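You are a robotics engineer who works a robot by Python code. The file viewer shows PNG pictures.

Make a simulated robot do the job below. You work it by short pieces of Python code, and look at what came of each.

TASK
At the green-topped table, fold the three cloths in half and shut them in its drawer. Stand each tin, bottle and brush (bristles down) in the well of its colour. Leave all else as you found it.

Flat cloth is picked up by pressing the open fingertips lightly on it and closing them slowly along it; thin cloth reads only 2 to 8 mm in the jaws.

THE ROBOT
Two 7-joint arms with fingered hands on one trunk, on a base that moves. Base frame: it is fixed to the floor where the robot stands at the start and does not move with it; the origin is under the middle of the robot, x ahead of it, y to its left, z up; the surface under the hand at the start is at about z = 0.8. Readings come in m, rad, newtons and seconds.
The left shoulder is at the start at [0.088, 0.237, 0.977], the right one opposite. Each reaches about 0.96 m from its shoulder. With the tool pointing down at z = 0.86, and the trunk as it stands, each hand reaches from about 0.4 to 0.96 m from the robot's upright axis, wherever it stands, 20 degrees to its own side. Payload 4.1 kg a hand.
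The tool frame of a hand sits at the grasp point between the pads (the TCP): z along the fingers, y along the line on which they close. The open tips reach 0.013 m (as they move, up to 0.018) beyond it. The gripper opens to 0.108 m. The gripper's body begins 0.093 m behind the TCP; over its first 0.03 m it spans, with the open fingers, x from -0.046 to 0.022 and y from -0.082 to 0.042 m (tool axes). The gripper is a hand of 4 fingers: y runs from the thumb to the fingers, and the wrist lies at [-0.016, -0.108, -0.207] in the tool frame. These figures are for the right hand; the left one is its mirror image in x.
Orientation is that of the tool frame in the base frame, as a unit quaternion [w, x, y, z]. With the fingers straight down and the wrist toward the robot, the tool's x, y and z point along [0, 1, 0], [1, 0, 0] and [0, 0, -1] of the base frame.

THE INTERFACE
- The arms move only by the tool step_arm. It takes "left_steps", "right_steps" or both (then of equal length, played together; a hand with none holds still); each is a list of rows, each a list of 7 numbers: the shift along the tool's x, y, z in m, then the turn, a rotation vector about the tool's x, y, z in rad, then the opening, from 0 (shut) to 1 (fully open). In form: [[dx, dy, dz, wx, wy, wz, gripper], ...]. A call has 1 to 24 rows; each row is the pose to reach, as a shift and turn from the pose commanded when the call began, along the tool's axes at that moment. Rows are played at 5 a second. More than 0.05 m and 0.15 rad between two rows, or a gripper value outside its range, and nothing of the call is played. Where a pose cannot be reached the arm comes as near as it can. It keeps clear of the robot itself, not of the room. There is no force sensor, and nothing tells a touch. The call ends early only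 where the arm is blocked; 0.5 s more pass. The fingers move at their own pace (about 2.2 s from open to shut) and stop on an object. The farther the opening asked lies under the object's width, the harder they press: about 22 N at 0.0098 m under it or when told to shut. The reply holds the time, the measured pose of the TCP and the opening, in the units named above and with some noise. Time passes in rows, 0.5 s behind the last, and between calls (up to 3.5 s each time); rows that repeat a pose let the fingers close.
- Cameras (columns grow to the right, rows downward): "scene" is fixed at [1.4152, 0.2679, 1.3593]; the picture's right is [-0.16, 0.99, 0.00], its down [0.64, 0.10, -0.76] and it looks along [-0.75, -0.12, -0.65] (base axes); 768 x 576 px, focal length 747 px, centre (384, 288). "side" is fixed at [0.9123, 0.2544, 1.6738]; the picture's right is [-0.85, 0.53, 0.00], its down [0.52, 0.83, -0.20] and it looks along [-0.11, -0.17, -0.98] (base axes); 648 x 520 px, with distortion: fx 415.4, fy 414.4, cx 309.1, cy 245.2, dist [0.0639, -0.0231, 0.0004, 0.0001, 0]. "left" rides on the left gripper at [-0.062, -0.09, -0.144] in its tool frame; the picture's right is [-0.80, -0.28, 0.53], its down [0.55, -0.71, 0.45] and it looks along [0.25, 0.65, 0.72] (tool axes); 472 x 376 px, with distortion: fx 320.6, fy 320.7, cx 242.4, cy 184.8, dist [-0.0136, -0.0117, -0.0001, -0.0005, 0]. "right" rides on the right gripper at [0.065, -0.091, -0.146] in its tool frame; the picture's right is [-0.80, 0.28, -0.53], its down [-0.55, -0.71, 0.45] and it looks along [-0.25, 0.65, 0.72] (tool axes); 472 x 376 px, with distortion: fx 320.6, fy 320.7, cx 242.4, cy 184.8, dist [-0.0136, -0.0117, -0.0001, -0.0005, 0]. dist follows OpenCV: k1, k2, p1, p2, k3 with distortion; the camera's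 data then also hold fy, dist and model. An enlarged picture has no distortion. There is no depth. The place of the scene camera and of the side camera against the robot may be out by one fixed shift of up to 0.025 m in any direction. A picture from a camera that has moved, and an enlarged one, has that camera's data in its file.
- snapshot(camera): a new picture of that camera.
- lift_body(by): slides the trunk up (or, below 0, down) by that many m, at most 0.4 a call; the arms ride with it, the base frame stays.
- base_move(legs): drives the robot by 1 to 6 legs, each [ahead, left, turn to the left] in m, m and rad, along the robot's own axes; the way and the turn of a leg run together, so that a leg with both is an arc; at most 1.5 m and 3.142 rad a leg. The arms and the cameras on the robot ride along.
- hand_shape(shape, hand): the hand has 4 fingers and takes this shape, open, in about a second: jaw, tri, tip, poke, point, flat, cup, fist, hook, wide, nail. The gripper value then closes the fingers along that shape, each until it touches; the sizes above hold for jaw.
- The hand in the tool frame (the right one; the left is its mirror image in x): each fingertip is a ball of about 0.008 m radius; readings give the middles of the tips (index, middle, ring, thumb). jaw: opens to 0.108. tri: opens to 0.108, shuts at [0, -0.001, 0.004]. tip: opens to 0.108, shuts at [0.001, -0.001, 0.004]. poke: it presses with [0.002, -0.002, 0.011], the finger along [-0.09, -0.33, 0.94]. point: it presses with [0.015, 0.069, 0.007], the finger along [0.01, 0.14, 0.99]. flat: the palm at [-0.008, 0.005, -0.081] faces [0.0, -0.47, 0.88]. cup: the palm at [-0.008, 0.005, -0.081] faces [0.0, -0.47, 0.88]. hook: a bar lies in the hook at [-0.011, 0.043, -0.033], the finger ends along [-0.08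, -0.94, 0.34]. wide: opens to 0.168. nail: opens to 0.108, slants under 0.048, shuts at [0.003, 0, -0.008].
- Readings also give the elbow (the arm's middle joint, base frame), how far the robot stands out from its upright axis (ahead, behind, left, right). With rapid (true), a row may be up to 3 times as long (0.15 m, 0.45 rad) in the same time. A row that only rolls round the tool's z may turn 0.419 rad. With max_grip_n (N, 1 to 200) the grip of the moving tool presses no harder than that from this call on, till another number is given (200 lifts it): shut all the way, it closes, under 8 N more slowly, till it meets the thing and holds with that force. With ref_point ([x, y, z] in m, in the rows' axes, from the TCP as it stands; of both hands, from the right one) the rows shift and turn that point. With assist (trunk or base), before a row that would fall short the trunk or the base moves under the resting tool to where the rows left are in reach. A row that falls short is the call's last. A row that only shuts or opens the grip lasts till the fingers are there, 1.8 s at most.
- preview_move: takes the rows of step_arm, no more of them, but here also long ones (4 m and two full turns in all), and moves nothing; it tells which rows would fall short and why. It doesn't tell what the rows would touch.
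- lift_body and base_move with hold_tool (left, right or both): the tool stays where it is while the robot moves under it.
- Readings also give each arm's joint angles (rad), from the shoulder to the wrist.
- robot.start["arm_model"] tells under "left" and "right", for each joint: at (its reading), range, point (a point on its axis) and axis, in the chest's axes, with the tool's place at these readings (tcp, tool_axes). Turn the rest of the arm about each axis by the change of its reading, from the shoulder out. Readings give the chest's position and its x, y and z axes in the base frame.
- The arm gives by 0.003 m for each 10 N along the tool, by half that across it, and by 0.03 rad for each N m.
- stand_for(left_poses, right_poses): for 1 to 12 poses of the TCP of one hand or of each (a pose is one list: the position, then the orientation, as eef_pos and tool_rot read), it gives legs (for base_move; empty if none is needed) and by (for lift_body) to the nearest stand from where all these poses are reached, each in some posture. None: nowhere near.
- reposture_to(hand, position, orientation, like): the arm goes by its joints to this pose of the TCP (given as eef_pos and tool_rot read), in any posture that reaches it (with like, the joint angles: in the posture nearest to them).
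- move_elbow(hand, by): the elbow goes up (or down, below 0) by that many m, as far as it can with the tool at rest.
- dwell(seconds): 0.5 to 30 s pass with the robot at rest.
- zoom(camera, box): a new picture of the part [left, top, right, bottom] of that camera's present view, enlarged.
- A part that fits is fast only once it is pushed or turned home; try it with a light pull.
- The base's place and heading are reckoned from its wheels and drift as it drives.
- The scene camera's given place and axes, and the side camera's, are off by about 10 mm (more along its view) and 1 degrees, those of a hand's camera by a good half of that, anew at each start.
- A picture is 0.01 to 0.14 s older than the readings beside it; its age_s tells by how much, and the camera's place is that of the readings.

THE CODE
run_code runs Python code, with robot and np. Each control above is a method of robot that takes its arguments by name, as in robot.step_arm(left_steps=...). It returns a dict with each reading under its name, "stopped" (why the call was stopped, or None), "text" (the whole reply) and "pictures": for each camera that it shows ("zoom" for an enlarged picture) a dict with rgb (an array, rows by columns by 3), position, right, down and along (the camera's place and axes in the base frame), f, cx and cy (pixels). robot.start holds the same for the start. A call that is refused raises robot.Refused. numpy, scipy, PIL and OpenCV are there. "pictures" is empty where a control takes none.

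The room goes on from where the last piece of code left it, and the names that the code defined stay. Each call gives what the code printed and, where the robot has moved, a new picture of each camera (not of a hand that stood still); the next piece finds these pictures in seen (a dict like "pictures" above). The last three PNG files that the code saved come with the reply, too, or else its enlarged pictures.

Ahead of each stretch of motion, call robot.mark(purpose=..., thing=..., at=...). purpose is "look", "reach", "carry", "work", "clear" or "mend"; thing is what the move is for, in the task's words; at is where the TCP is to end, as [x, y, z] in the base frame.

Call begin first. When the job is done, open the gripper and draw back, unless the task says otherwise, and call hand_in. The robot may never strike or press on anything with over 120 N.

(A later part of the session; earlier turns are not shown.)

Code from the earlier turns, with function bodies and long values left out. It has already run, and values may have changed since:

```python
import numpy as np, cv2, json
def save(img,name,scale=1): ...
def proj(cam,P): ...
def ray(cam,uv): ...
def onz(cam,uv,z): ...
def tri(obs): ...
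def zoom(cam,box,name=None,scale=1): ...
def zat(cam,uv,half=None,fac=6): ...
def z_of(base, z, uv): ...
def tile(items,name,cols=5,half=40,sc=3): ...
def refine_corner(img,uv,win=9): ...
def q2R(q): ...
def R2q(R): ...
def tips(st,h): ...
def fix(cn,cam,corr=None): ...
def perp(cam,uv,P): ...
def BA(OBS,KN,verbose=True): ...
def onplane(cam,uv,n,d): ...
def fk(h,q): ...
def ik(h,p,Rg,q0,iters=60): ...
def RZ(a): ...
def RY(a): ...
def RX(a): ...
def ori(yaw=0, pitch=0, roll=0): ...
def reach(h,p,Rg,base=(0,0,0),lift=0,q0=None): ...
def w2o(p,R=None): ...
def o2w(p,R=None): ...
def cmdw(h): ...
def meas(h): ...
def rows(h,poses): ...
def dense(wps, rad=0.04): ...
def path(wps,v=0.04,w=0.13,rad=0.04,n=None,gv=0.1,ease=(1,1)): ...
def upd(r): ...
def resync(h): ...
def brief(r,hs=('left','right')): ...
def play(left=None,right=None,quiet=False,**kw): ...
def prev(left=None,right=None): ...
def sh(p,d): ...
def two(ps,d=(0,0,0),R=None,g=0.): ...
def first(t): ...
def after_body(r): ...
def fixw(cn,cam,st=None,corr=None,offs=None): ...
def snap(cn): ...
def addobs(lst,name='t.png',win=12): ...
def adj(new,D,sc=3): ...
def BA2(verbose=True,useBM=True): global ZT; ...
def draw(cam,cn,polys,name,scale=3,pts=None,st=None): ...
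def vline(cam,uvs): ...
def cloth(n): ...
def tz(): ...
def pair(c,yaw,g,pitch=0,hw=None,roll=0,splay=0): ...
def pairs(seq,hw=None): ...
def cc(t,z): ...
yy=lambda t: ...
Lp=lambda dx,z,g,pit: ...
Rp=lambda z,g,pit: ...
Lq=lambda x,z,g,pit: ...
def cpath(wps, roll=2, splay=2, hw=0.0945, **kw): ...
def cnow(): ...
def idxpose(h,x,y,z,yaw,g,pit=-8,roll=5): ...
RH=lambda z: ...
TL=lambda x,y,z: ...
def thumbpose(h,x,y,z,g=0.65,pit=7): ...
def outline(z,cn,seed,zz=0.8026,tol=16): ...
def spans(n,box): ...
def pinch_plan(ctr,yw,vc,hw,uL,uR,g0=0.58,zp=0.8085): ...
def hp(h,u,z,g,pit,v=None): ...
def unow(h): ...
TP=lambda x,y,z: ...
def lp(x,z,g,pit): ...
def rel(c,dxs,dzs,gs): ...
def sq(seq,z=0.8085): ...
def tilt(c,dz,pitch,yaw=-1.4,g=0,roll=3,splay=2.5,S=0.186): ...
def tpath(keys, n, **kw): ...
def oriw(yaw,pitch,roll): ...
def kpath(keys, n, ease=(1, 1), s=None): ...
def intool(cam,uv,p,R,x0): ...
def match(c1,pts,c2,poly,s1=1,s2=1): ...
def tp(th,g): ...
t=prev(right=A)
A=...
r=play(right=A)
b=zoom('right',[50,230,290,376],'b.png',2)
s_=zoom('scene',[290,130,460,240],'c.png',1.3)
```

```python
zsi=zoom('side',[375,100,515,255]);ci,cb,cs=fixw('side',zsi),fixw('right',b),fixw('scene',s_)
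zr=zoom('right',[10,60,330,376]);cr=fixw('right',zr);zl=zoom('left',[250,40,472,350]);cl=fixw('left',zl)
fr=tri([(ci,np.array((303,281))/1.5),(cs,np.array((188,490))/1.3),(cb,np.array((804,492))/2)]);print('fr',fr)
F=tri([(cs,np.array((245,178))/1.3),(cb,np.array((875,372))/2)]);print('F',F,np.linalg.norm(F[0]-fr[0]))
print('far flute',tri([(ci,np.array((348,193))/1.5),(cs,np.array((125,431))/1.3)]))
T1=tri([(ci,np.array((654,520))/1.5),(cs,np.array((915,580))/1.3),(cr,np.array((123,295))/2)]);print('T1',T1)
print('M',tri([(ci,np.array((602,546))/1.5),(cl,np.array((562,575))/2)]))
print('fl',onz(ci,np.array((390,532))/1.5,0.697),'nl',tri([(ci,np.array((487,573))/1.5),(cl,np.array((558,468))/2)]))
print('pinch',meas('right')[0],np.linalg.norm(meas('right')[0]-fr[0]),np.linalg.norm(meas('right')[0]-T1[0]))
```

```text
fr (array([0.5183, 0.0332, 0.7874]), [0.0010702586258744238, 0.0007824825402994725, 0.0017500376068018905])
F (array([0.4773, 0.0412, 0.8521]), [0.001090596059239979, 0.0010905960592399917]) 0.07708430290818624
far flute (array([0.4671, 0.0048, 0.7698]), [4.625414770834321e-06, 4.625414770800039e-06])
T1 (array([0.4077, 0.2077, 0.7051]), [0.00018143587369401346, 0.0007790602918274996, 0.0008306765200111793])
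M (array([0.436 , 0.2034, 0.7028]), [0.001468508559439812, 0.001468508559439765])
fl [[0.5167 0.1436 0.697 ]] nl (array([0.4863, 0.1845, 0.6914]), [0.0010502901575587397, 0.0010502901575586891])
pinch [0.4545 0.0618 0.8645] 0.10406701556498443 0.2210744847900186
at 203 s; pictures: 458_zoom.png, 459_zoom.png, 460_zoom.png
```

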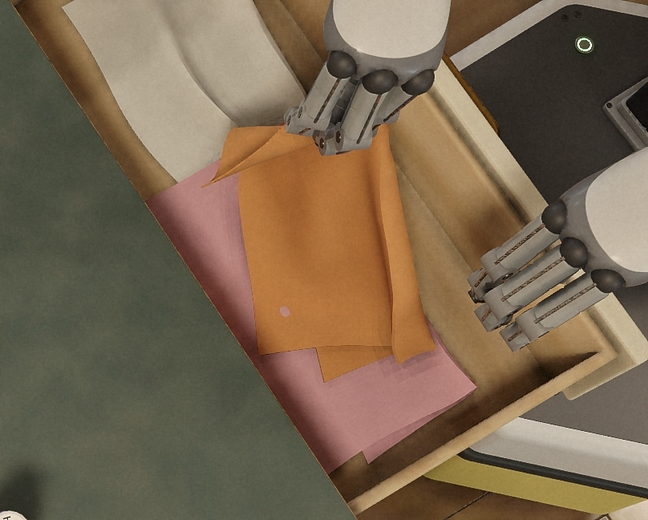

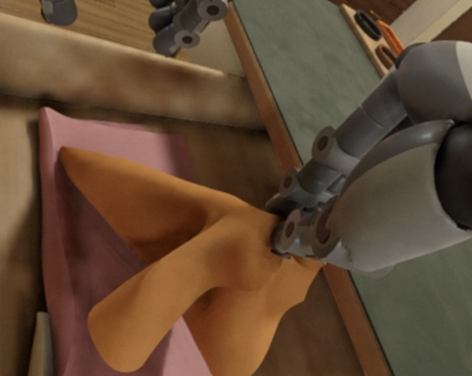

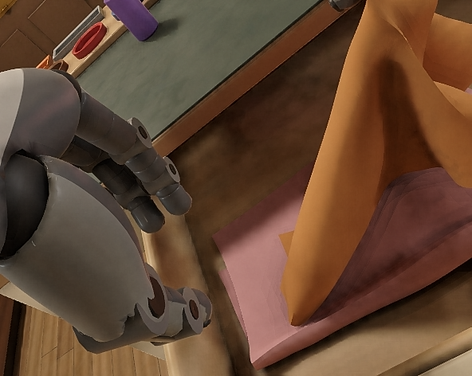

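```python
for pit,yw in((20,10),(35,10),(45,20)):
    A=path([cmdw('right'),(np.array([0.47,0.07,0.95]),ori(30,(12+pit)/2,-2),0),(np.array([0.48,0.06,1.07]),ori(yw,pit,0),0)],v=0.025,w=0.1)
    print(len(A),prev(right=A)[:300])
print(robot.start['arm_model']['right']['range'],robot.start['arm_model']['left']['range'])
```

```text
11 every row is in reach
right fingertips at the last pose, as now bent (base frame): [[0.482, 0.074, 1.066], [0.487, 0.059, 1.066], [0.484, 0.038, 1.07], [0.472, 0.064, 1.063]]
11 every row is in reach
right fingertips at the last pose, as now bent (base frame): [[0.483, 0.074, 1.068], [0.488, 0.059, 1.068], [0.484, 0.038, 1.07], [0.474, 0.065, 1.061]]
11 every row is in reach
right fingertips at the last pose, as now bent (base frame): [[0.481, 0.075, 1.068], [0.489, 0.061, 1.069], [0.489, 0.039, 1.07], [0.476, 0.064, 1.061]]
[[-1.15192, 2.96706], [-0.40143, 2.56563], [-2.56563, 2.56563], [0.03491, 2.51327], [-2.86234, 2.86234], [-2.00713, 2.00713], [-3.00197, 3.00197]] [[-1.15192, 2.96706], [-0.40143, 2.56563], [-2.56563, 2.56563], [0.03491, 2.51327], [-2.86234, 2.86234], [-2.00713, 2.00713], [-3.00197, 3.00197]]
at 203 s; pictures: scene, side
```

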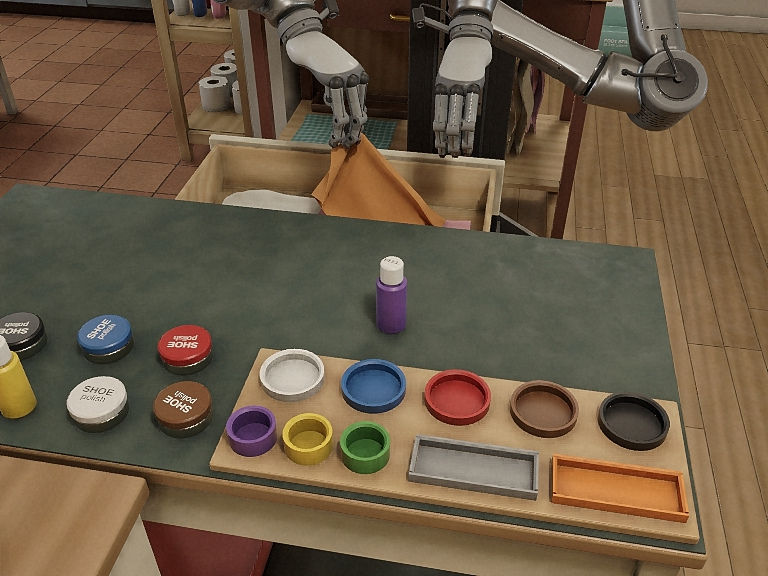

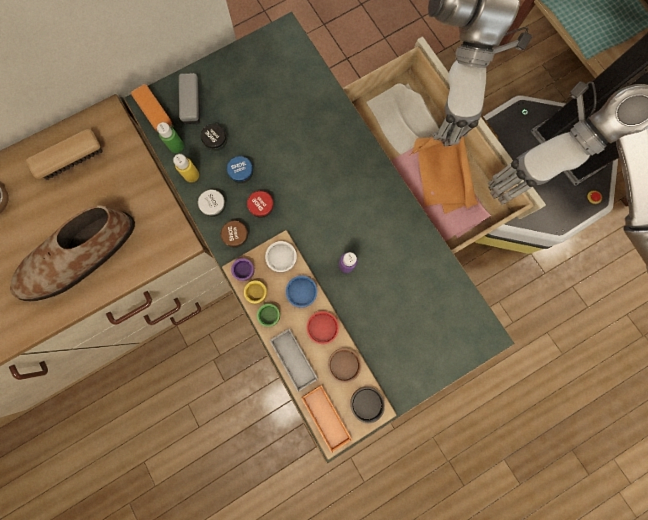

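```python
robot.mark(purpose='mend',thing='orange cloth',at=[0.48,0.05,1.06])
A=path([cmdw('right'),(np.array([0.47,0.068,0.95]),ori(30,16,-2),0),(np.array([0.48,0.05,1.06]),ori(10,20,0),0)],v=0.025,w=0.1)
r=play(right=A);print(r['right_fingertips'])
s_=zoom('scene',[240,0,480,220],'c.png',1.3);zl=zoom('left',[240,0,472,260],'a.png',2);zr=zoom('right',[60,130,330,376],'b.png',2)
```

```text
t 205.9 stopped None base [-0.096, 0.1903, 0.004] chest z 1.1384
  right [0.4785 0.0512 1.0597] err [-0.0015  0.0012 -0.0003] rot err [ 0.001 -0.003  0.002] w 0.0 elbow [0.276, -0.312, 1.133] q [1.134, 1.073, -0.6, 2.271, -2.267, 1.545, -2.068]
[[0.0089, 0.0034, 0.0051], [-0.0073, 0.0038, 0.0059], [-0.0272, 0.0, 0.0001], [0.0005, -0.0087, 0.0044]]
at 207 s; pictures: scene, right, side, c.png, a.png, b.png
```

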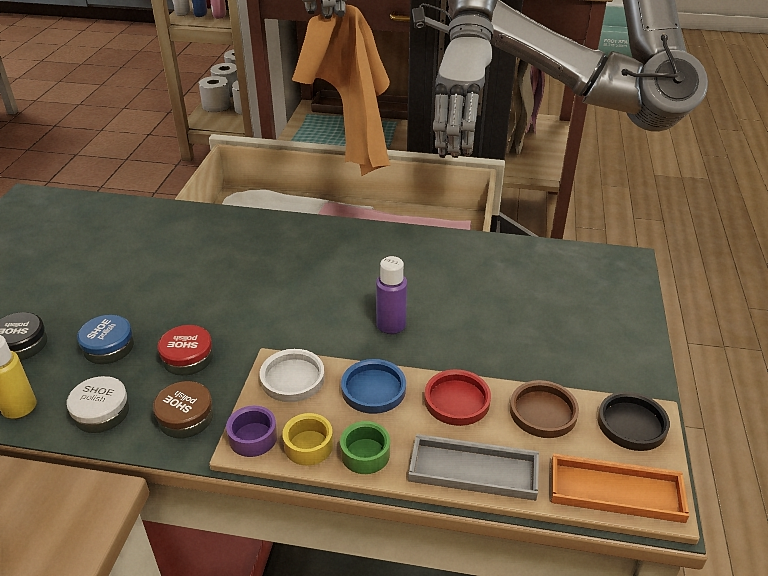

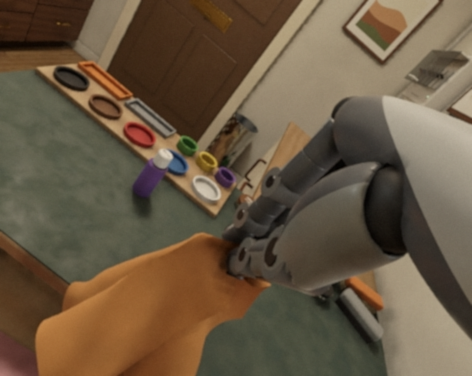

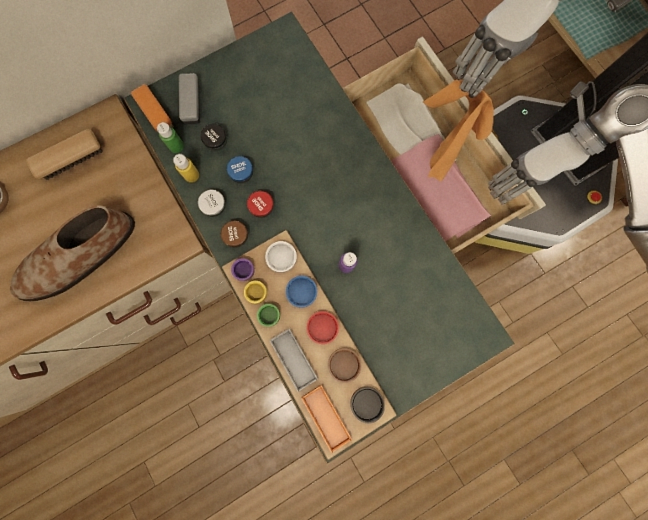

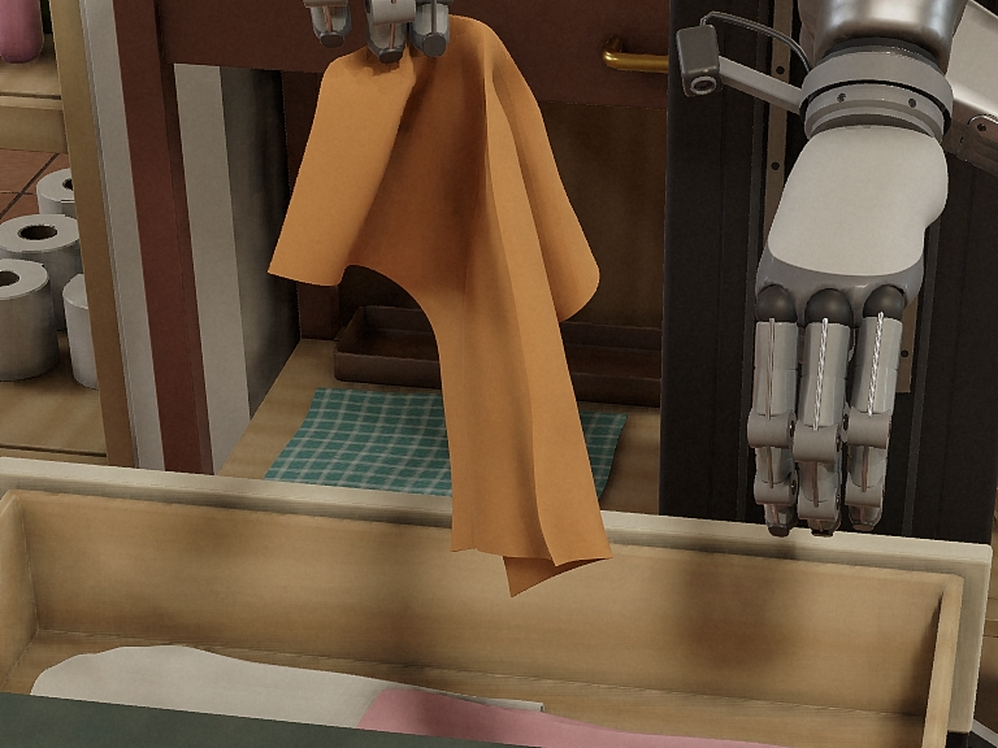

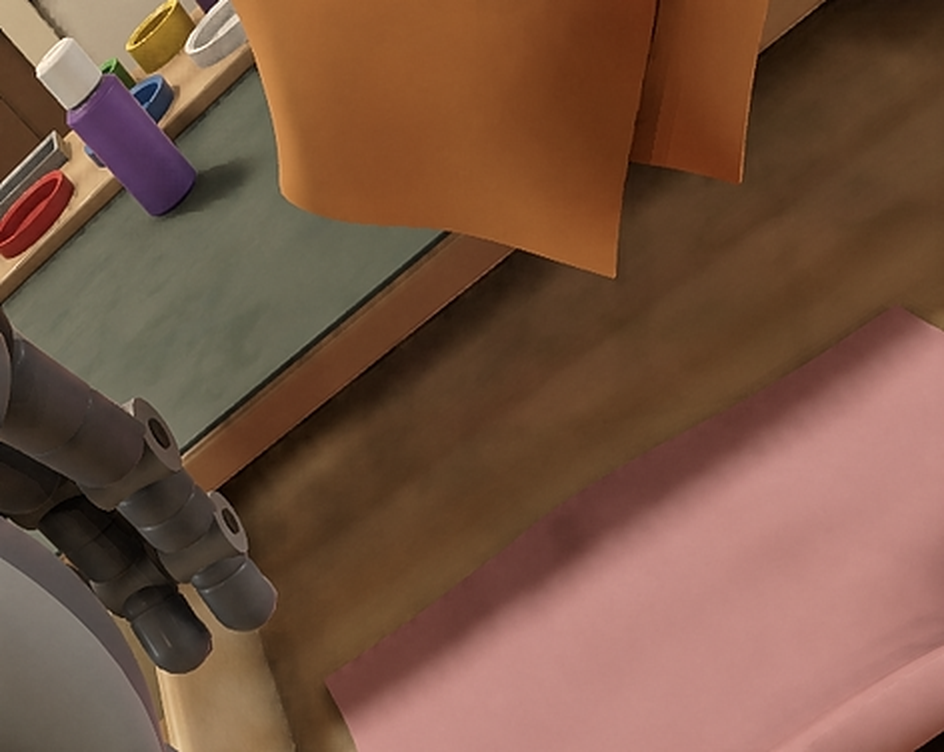

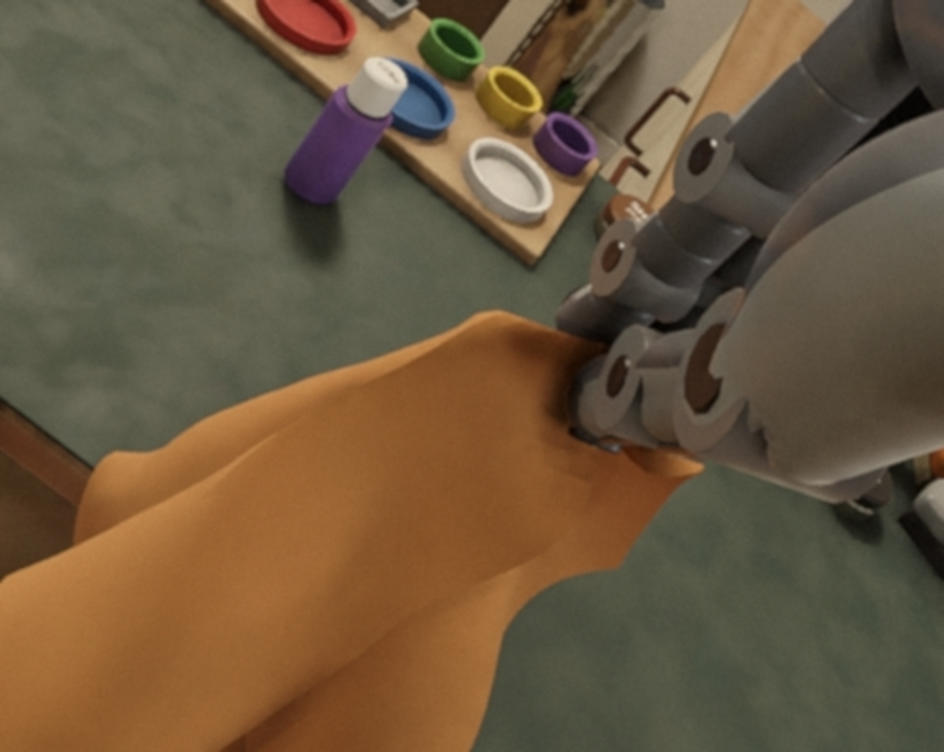

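```python
cs,cl=fixw('scene',s_),fixw('left',zl);zsi=zoom('side',[410,70,510,190],'c.png',1.5);ci=fixw('side',zsi)
for nm,a,b in(('nl',(512,597),(616,277)),('fl',(452,551),(742,183)),('T1',(611,558),(283,195))):
    print(nm,tri([(cs,np.array(a)/1.3),(cl,np.array(b)/2)]))
print('near bottom edge');match(cl,[(540,257),(450,232),(380,224),(320,214)],cs,[(512,597),(535,585),(560,572),(590,563),(611,558)],2,1.3)
print('near side');match(cl,[(622,210),(632,140),(645,70),(657,0)],cs,[(512,597),(503,557),(480,400),(470,300)],2,1.3)
zoom('scene',[330,110,410,190],'b.png',1.3);None
```

```text
nl (array([0.4704, 0.0862, 0.8134]), [0.0012385918440193286, 0.0012385918440193284])
fl (array([0.4552, 0.0579, 0.8247]), [0.0004995080062441317, 0.0004995080062440934])
T1 (array([0.5226, 0.1365, 0.866 ]), [0.0014155754166780454, 0.0014155754166780318])
near bottom edge
(540, 257) [0.483  0.0952 0.8242] 0.0
(450, 232) [0.4961 0.1082 0.8392] 0.0002
(380, 224) [0.5046 0.1204 0.8498] 0.0001
(320, 214) [0.5142 0.1306 0.8588] 0.0001
near side
(622, 210) [0.4603 0.0806 0.836 ] 0.0004
(632, 140) [0.4505 0.0761 0.8554] 0.0002
(645, 70) [0.4432 0.0722 0.8701] 0.0007
(657, 0) [0.4354 0.069  0.884 ] 0.0004
at 209 s; pictures: c.png, b.png
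```

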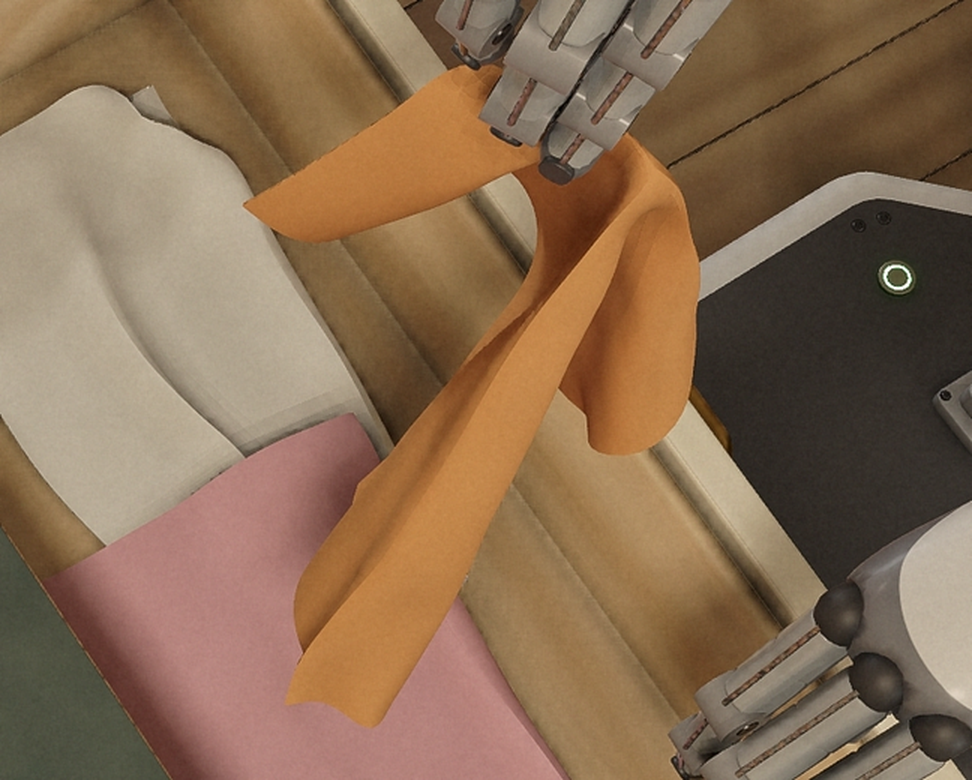

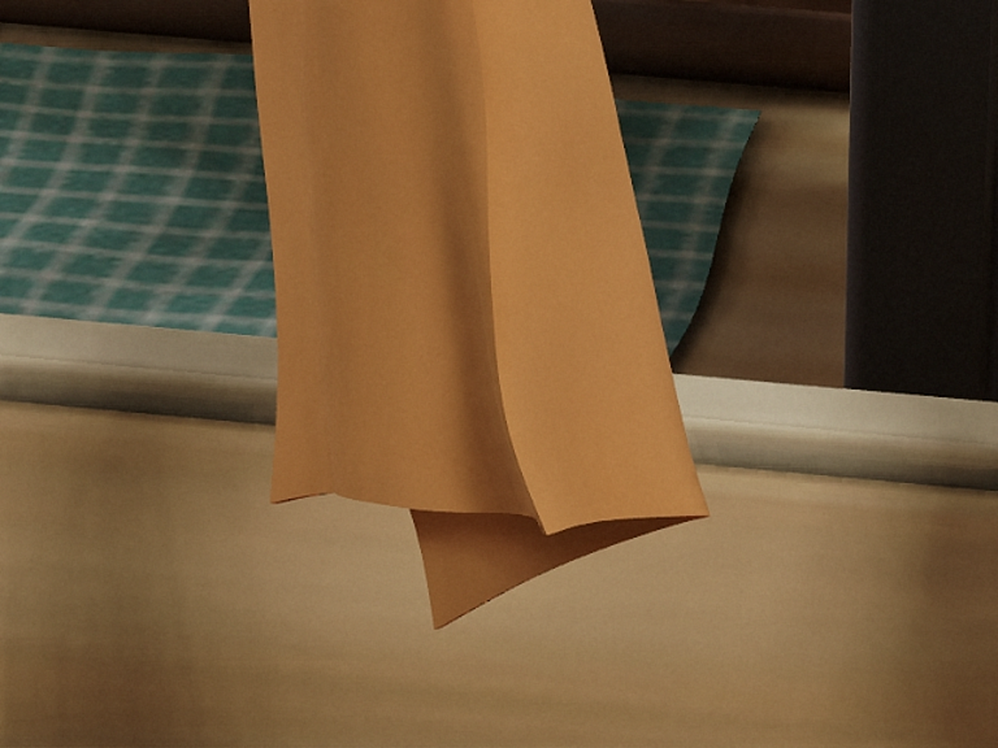

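```python
RL=ori(-11,0,-85);print(RL)
PL=np.array([0.475,0.125,0.882])
Lw=[cmdw('left'),(np.array([0.44,0.205,0.875]),ori(-8,5,-45),0.4),(PL,RL,0.42)]
Rw=[cmdw('right'),(np.array([0.50,0.045,1.12]),ori(50,20,0),0)]
AL=path(Lw,v=0.03,w=0.13);A=dict(left=AL,right=path(Rw,n=len(AL)-3))
A['right']+=[A['right'][-1]]*3
print(len(AL),prev(**A))
```

```text
[[ 0.0166  0.9816 -0.1901]
 [ 0.0856 -0.1908 -0.9779]
 [-0.9962  0.     -0.0872]]
14 right hand would fall short: row 10, 11, 12, 13, 14 (row 10: joint 7 at its end (1 is at the shoulder); short by 0.004 m and 0.035 rad; another posture of the arm reaches the last pose; with assist the robot looks for a place from which the rows are in reach)
left fingertips at the last pose, as now bent (base frame): [[0.501, 0.118, 0.891], [0.501, 0.121, 0.872], [0.503, 0.126, 0.854], [0.446, 0.131, 0.88]]
right fingertips at the last pose, as now bent (base frame): [[0.495, 0.059, 1.116], [0.508, 0.05, 1.116], [0.52, 0.032, 1.12], [0.494, 0.045, 1.113]]
at 209 s; pictures: scene, side
```

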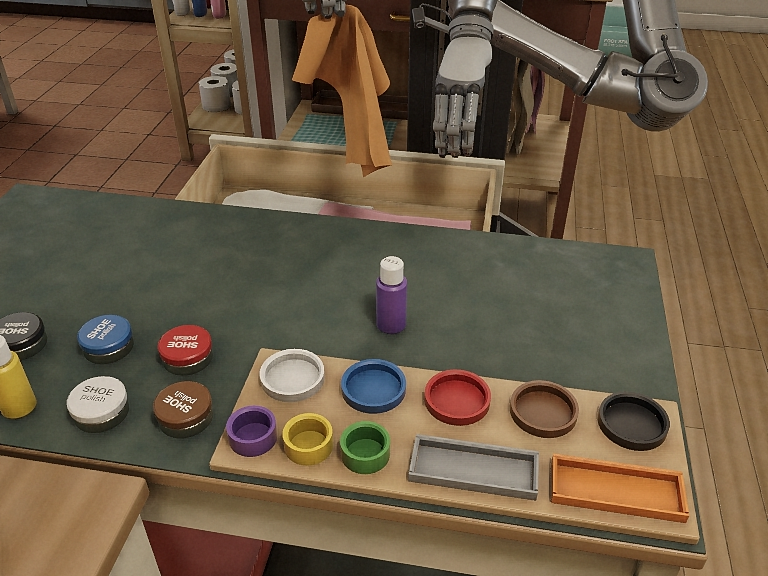

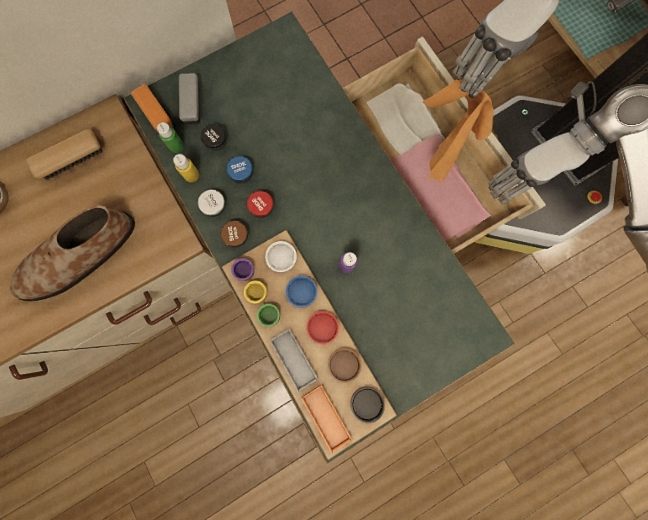

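```python
RL=ori(-21,0,-85)
PL=np.array([0.495,0.135,0.878])
Lw=[cmdw('left'),(np.array([0.45,0.215,0.865]),ori(-12,5,-50),0.4),(PL,RL,0.42)]
Rw=[cmdw('right'),(np.array([0.50,0.045,1.12]),ori(40,20,0),0)]
AL=path(Lw,v=0.03,w=0.13);A=dict(left=AL,right=path(Rw,n=8))
A['right']+=[A['right'][-1]]*(len(AL)-8)
t=prev(**A);print(len(AL),t)
if t.startswith('every'):
    robot.mark(purpose='mend',thing='orange cloth',at=[0.475,0.085,0.885])
    r=play(**A)
    s_=zoom('scene',[290,40,450,170],'c.png',1.3);zl=zoom('left',[150,60,472,376],'a.png',2)
```

```text
15 every row is in reach
left fingertips at the last pose, as now bent (base frame): [[0.518, 0.124, 0.887], [0.519, 0.127, 0.868], [0.522, 0.131, 0.85], [0.467, 0.146, 0.876]]
right fingertips at the last pose, as now bent (base frame): [[0.497, 0.059, 1.116], [0.508, 0.048, 1.116], [0.517, 0.029, 1.12], [0.493, 0.046, 1.113]]
t 212.4 stopped None base [-0.096, 0.1903, 0.004] chest z 1.1381
  left [0.4945 0.1363 0.8782] err [-0.0005  0.0013  0.0002] rot err [-0.007 -0.003 -0.   ] w 0.0442 elbow [0.209, 0.605, 0.878] q [0.569, 0.581, -0.721, 1.822, 1.752, -0.457, 0.623]
  right [0.4984 0.0464 1.1197] err [-0.0016  0.0014 -0.0003] rot err [-0.001  0.001 -0.001] w 0.0 elbow [0.243, -0.342, 1.134] q [1.054, 1.169, -0.475, 1.965, -1.731, 1.115, -2.84]
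at 213 s; pictures: scene, right, left, side, c.png, a.png
```

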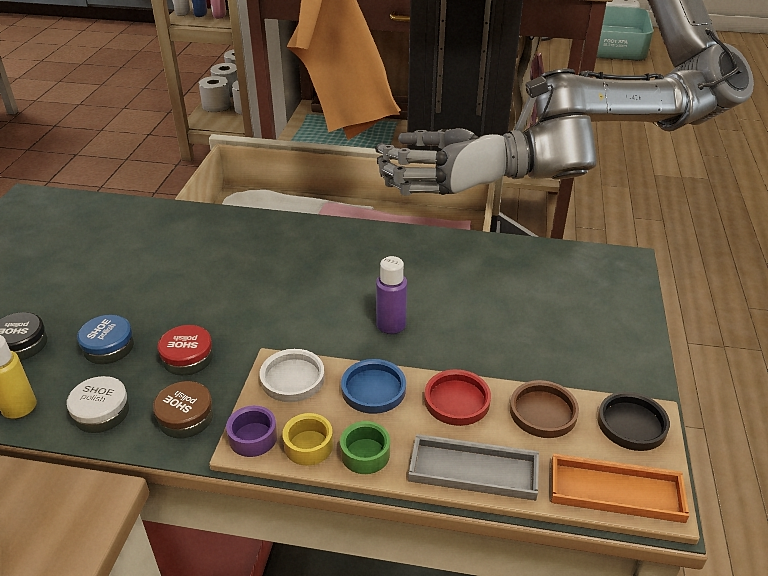

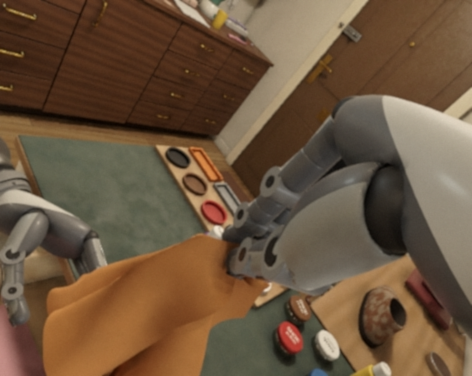

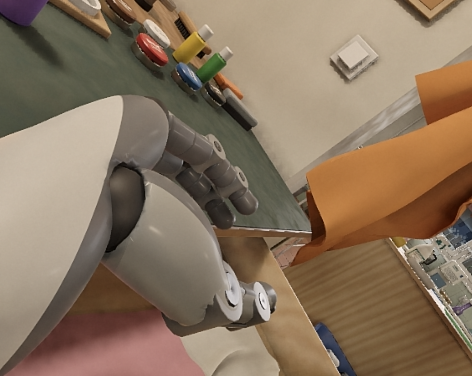

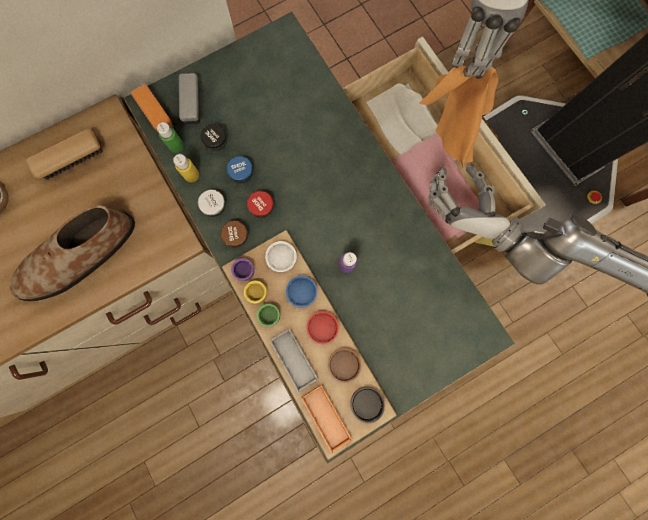

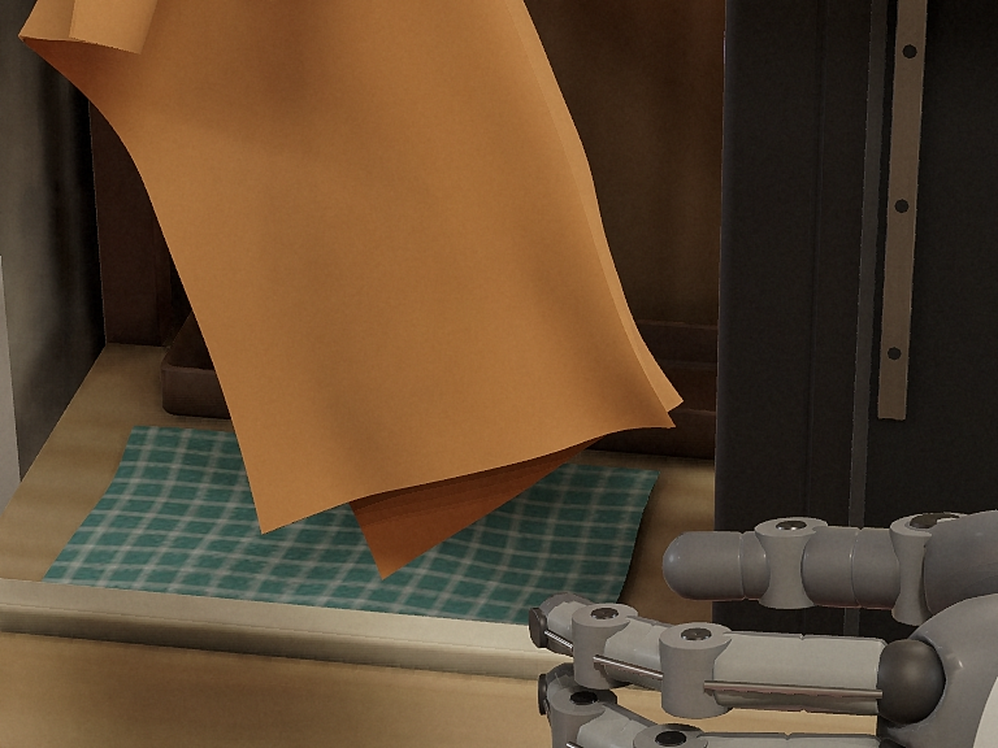

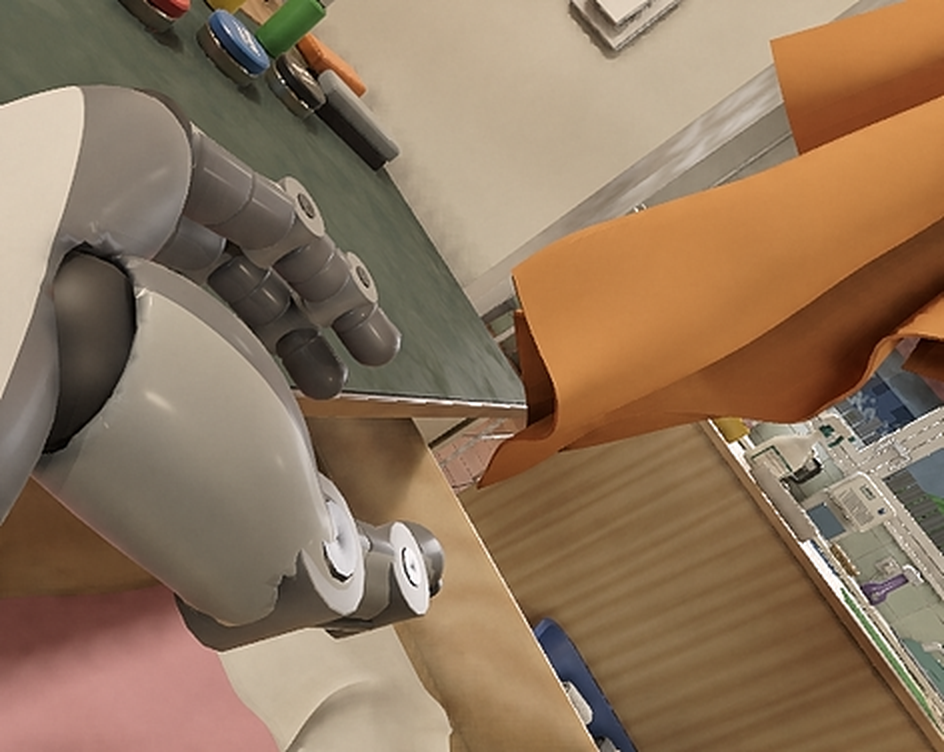

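```python
s_=zoom('scene',[290,40,450,170],'c.png',1.3);zl=zoom('left',[240,130,360,290],'a.png',2);zsi=zoom('side',[420,110,500,200],'b.png',1.5)
cs,cl,ci=fixw('scene',s_),fixw('left',zl),fixw('side',zsi)
```

```text
at 214 s; pictures: c.png, a.png, b.png
```

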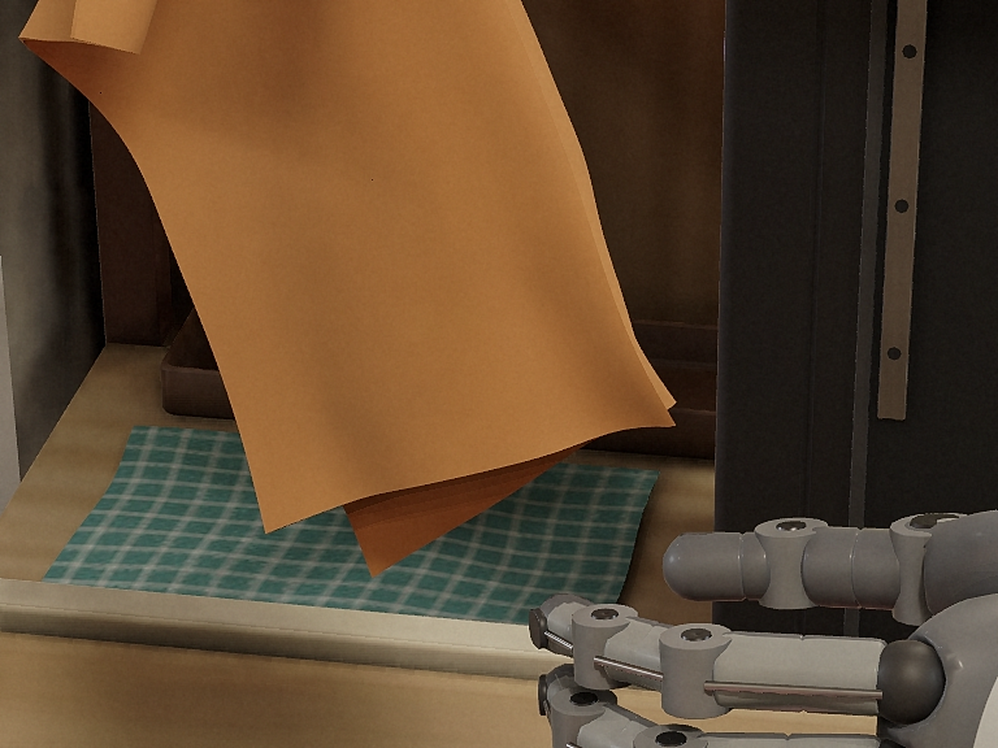

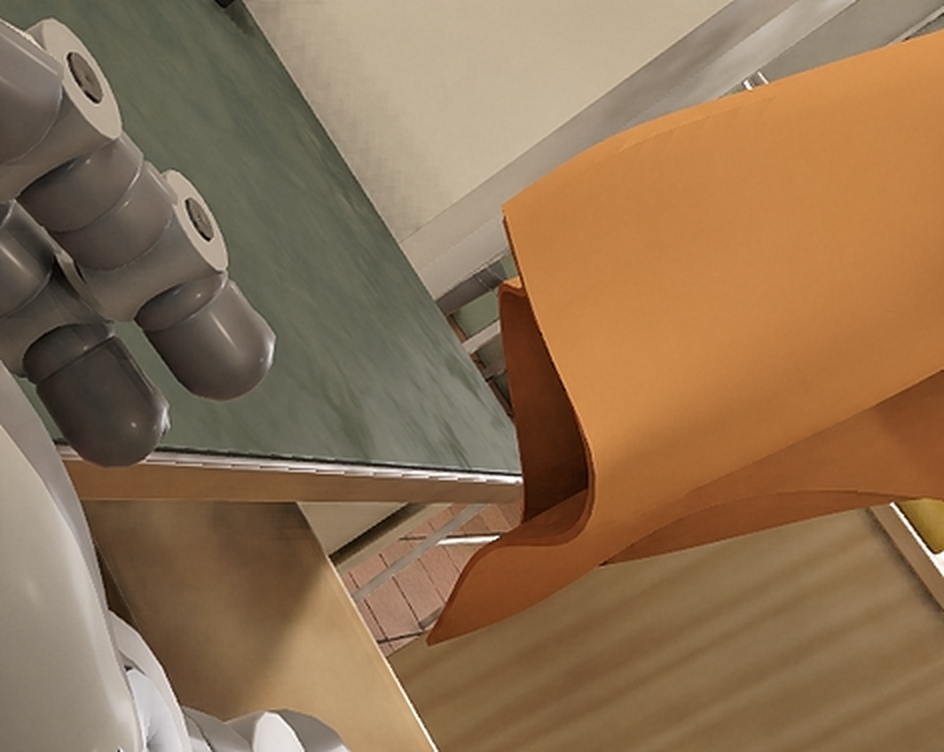

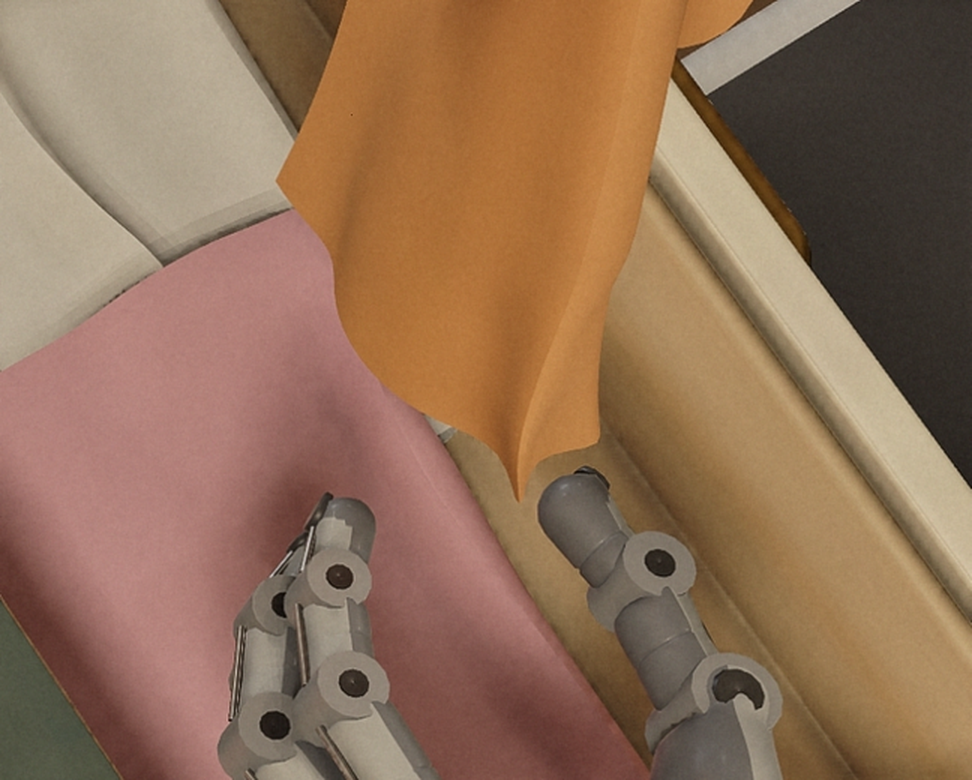

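```python
nl=tri([(cs,np.array((374,576))/1.3),(cl,np.array((428,644))/2)]);print('nl',nl)
print('fl',tri([(cs,np.array((267,533))/1.3),(ci,np.array((275,181))/1.5)]))
print('M',tri([(cs,np.array((675,427))/1.3),(ci,np.array((519,502))/1.5),(cl,np.array((504,207))/2)]))
print('T1',tri([(cs,np.array((677,405))/1.3),(ci,np.array((599,443))/1.5)]))
print('bottom edge');match(cs,[(420,549),(470,520),(520,490),(570,458)],cl,[(428,644),(445,605),(465,568),(490,545),(520,543),(560,542),(585,525),(596,490)],1.3,2)
print('side edge');match(cs,[(360,540),(346,510)],cl,[(428,644),(490,625),(545,600),(598,566),(700,545),(860,508)],1.3,2)
print('far bottom edge');match(cs,[(345,503),(420,485),(500,468),(580,443)],ci,[(275,181),(320,235),(335,280),(345,345),(390,395),(440,420),(495,450),(519,502)],1.3,1.5)
```

```text
nl (array([0.4755, 0.067 , 0.8713]), [0.00045368301684334933, 0.00045368301684305806])
fl (array([0.4815, 0.0417, 0.8845]), [3.743508550744545e-05, 3.7435085507415604e-05])
M (array([0.5057, 0.1452, 0.9316]), [0.0003217928283952805, 9.723211207458311e-05, 0.0003916688112815296])
T1 (array([0.478 , 0.1421, 0.9241]), [0.00023634353221146828, 0.00023634353221139838])
bottom edge
(420, 549) [0.4792 0.0793 0.8821] 0.0001
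(470, 520) [0.4805 0.0921 0.8915] 0.0
(520, 490) [0.4792 0.1042 0.8997] 0.0
(570, 458) [0.4757 0.1158 0.9073] 0.0001
side edge
(360, 540) [0.4735 0.0632 0.8803] 0.0002
(346, 510) [0.4727 0.0598 0.8876] 0.0001
far bottom edge
(345, 503) [0.4877 0.0628 0.8972] 0.0001
(420, 485) [0.5027 0.0843 0.9111] 0.0
(500, 468) [0.5093 0.1048 0.9203] 0.0002
(580, 443) [0.5039 0.1227 0.9254] 0.0001
at 214 s; pictures: none, as the robot has not moved
```

```python
RL=ori(-14,0,-85);PL=np.array([0.4765,0.0725,0.8835])
A=path([cmdw('left'),(PL+[0.004,0.02,-0.002],RL,0.40),(PL,RL,0.33)],v=0.02,n=5)+[(PL,RL,g) for g in(0.22,0.12,0.03,0.0)]
r=play(left=A);print(r['left_fingertips'])
s_=zoom('scene',[310,90,410,170],'c.png',1.3);zl=zoom('left',[190,160,350,320],'a.png',2)
```

```text
t 219.0 stopped None base [-0.096, 0.1903, 0.004] chest z 1.1377
  left [0.4763 0.0735 0.8837] err [-0.0002  0.001   0.0002] rot err [-0.001 -0.002 -0.001] w 0.0 elbow [0.184, 0.55, 0.832] q [0.482, 0.412, -0.801, 1.908, 0.962, -0.379, 1.227]
[[-0.009, 0.006, 0.0053], [0.0094, 0.0027, 0.0046], [0.0265, 0.0033, 0.0005], [-0.0009, -0.0088, 0.0043]]
at 220 s; pictures: scene, left, side, c.png, a.png
```

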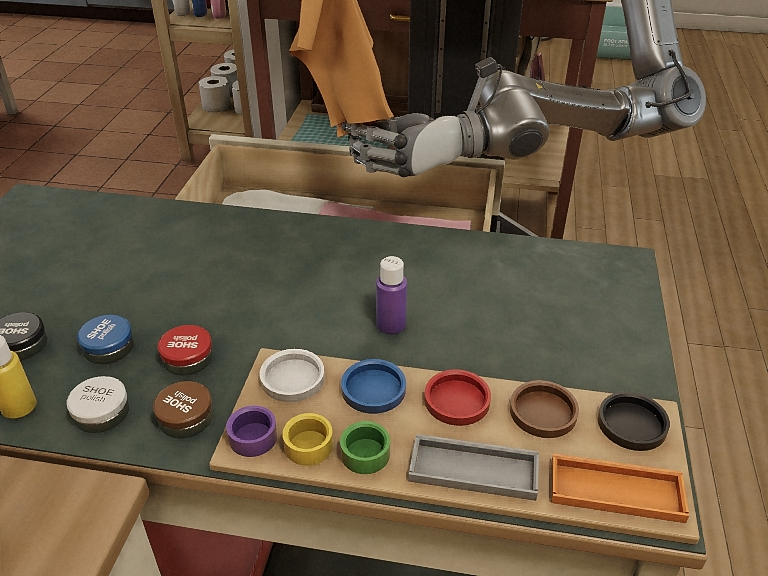

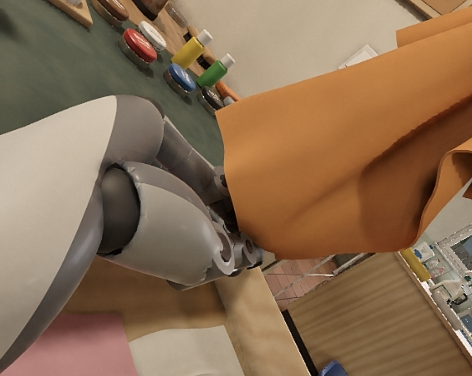

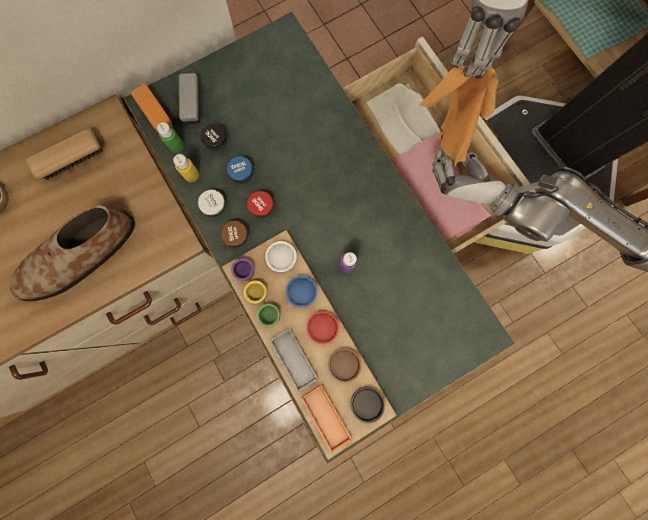

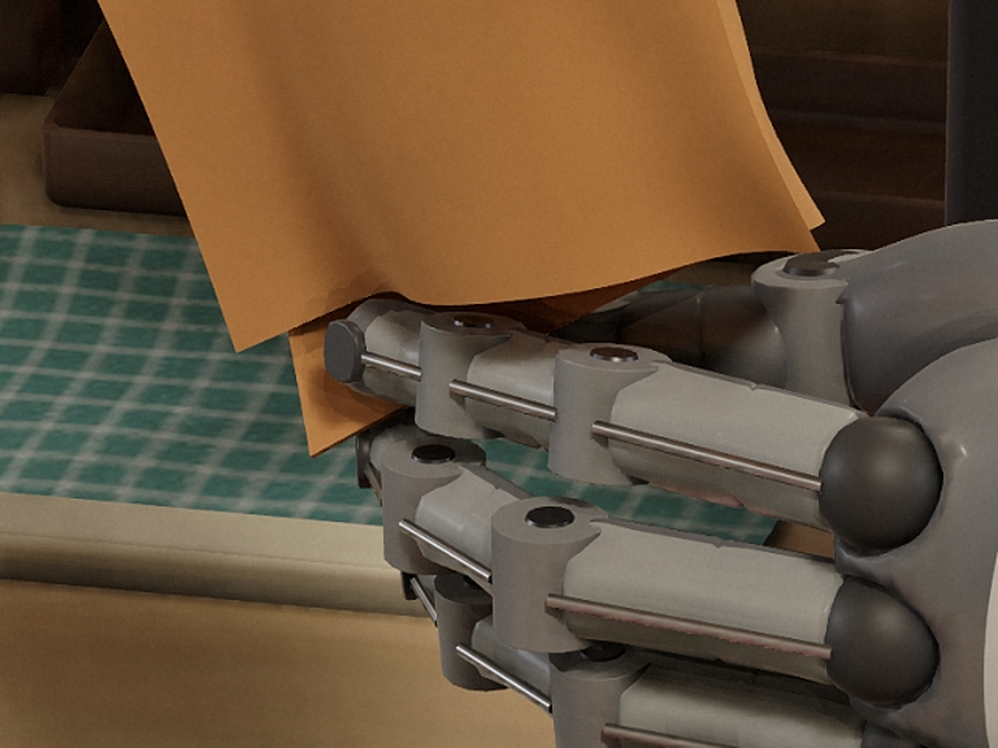

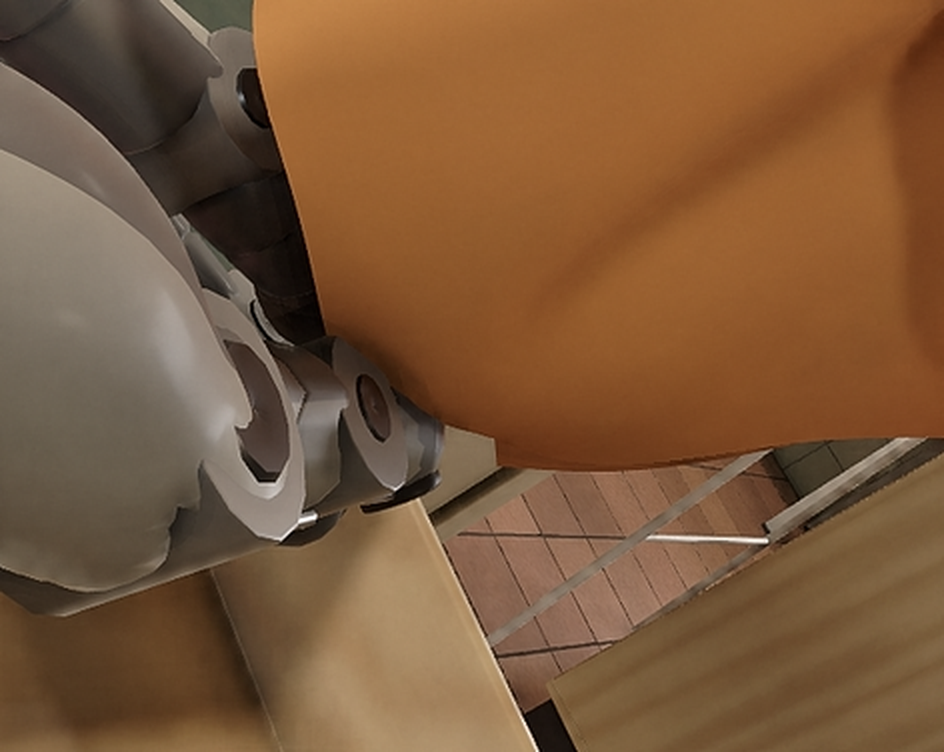

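```python
Lw=[cmdw('left'),(np.array([0.478,0.145,0.95]),ori(-10,0,-70),0),(np.array([0.48,0.16,1.08]),ori(-5,5,-40),0)]
Rw=[cmdw('right'),(np.array([0.495,-0.035,1.06]),ori(25,12,15),0),(np.array([0.49,-0.015,0.965]),ori(12,5,45),0)]
A=dict(left=path(Lw,n=12),right=path(Rw,n=12))
print(max(np.linalg.norm(a[0]-b[0]) for a,b in zip(A['left'],A['right'])))
t=prev(**A);print(t)
if t.startswith('every'):
    r=play(**A);print(r['left_fingertips'])
    s_=zoom('scene',[240,0,480,220],'c.png',1.3)
```

```text
0.22989650985756363
every row is in reach
left fingertips at the last pose, as now bent (base frame): [[0.482, 0.153, 1.084], [0.476, 0.172, 1.071], [0.482, 0.185, 1.063], [0.476, 0.161, 1.079]]
right fingertips at the last pose, as now bent (base frame): [[0.49, 0.0, 0.968], [0.495, -0.01, 0.956], [0.496, -0.029, 0.946], [0.481, -0.009, 0.962]]
t 223.1 stopped None base [-0.096, 0.1903, 0.004] chest z 1.1377
  left [0.4787 0.1613 1.0801] err [-0.0013  0.0013  0.0001] rot err [-0.    -0.001 -0.   ] w 0.0 elbow [0.319, 0.59, 1.015] q [1.011, 0.648, -0.681, 2.327, 0.775, -1.435, 1.66]
  right [ 0.4891 -0.0138  0.9644] err [-0.0009  0.0012 -0.0006] rot err [ 0.002 -0.001 -0.005] w 0.0 elbow [0.14, -0.376, 1.011] q [0.466, 1.145, -0.365, 1.82, -1.419, 0.812, -2.731]
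[[-0.0111, 0.006, 0.0063], [0.0096, -0.0054, 0.0022], [0.0268, -0.0001, -0.0001], [-0.0022, -0.001, 0.0031]]
at 223 s; pictures: scene, right, left, side, c.png
```

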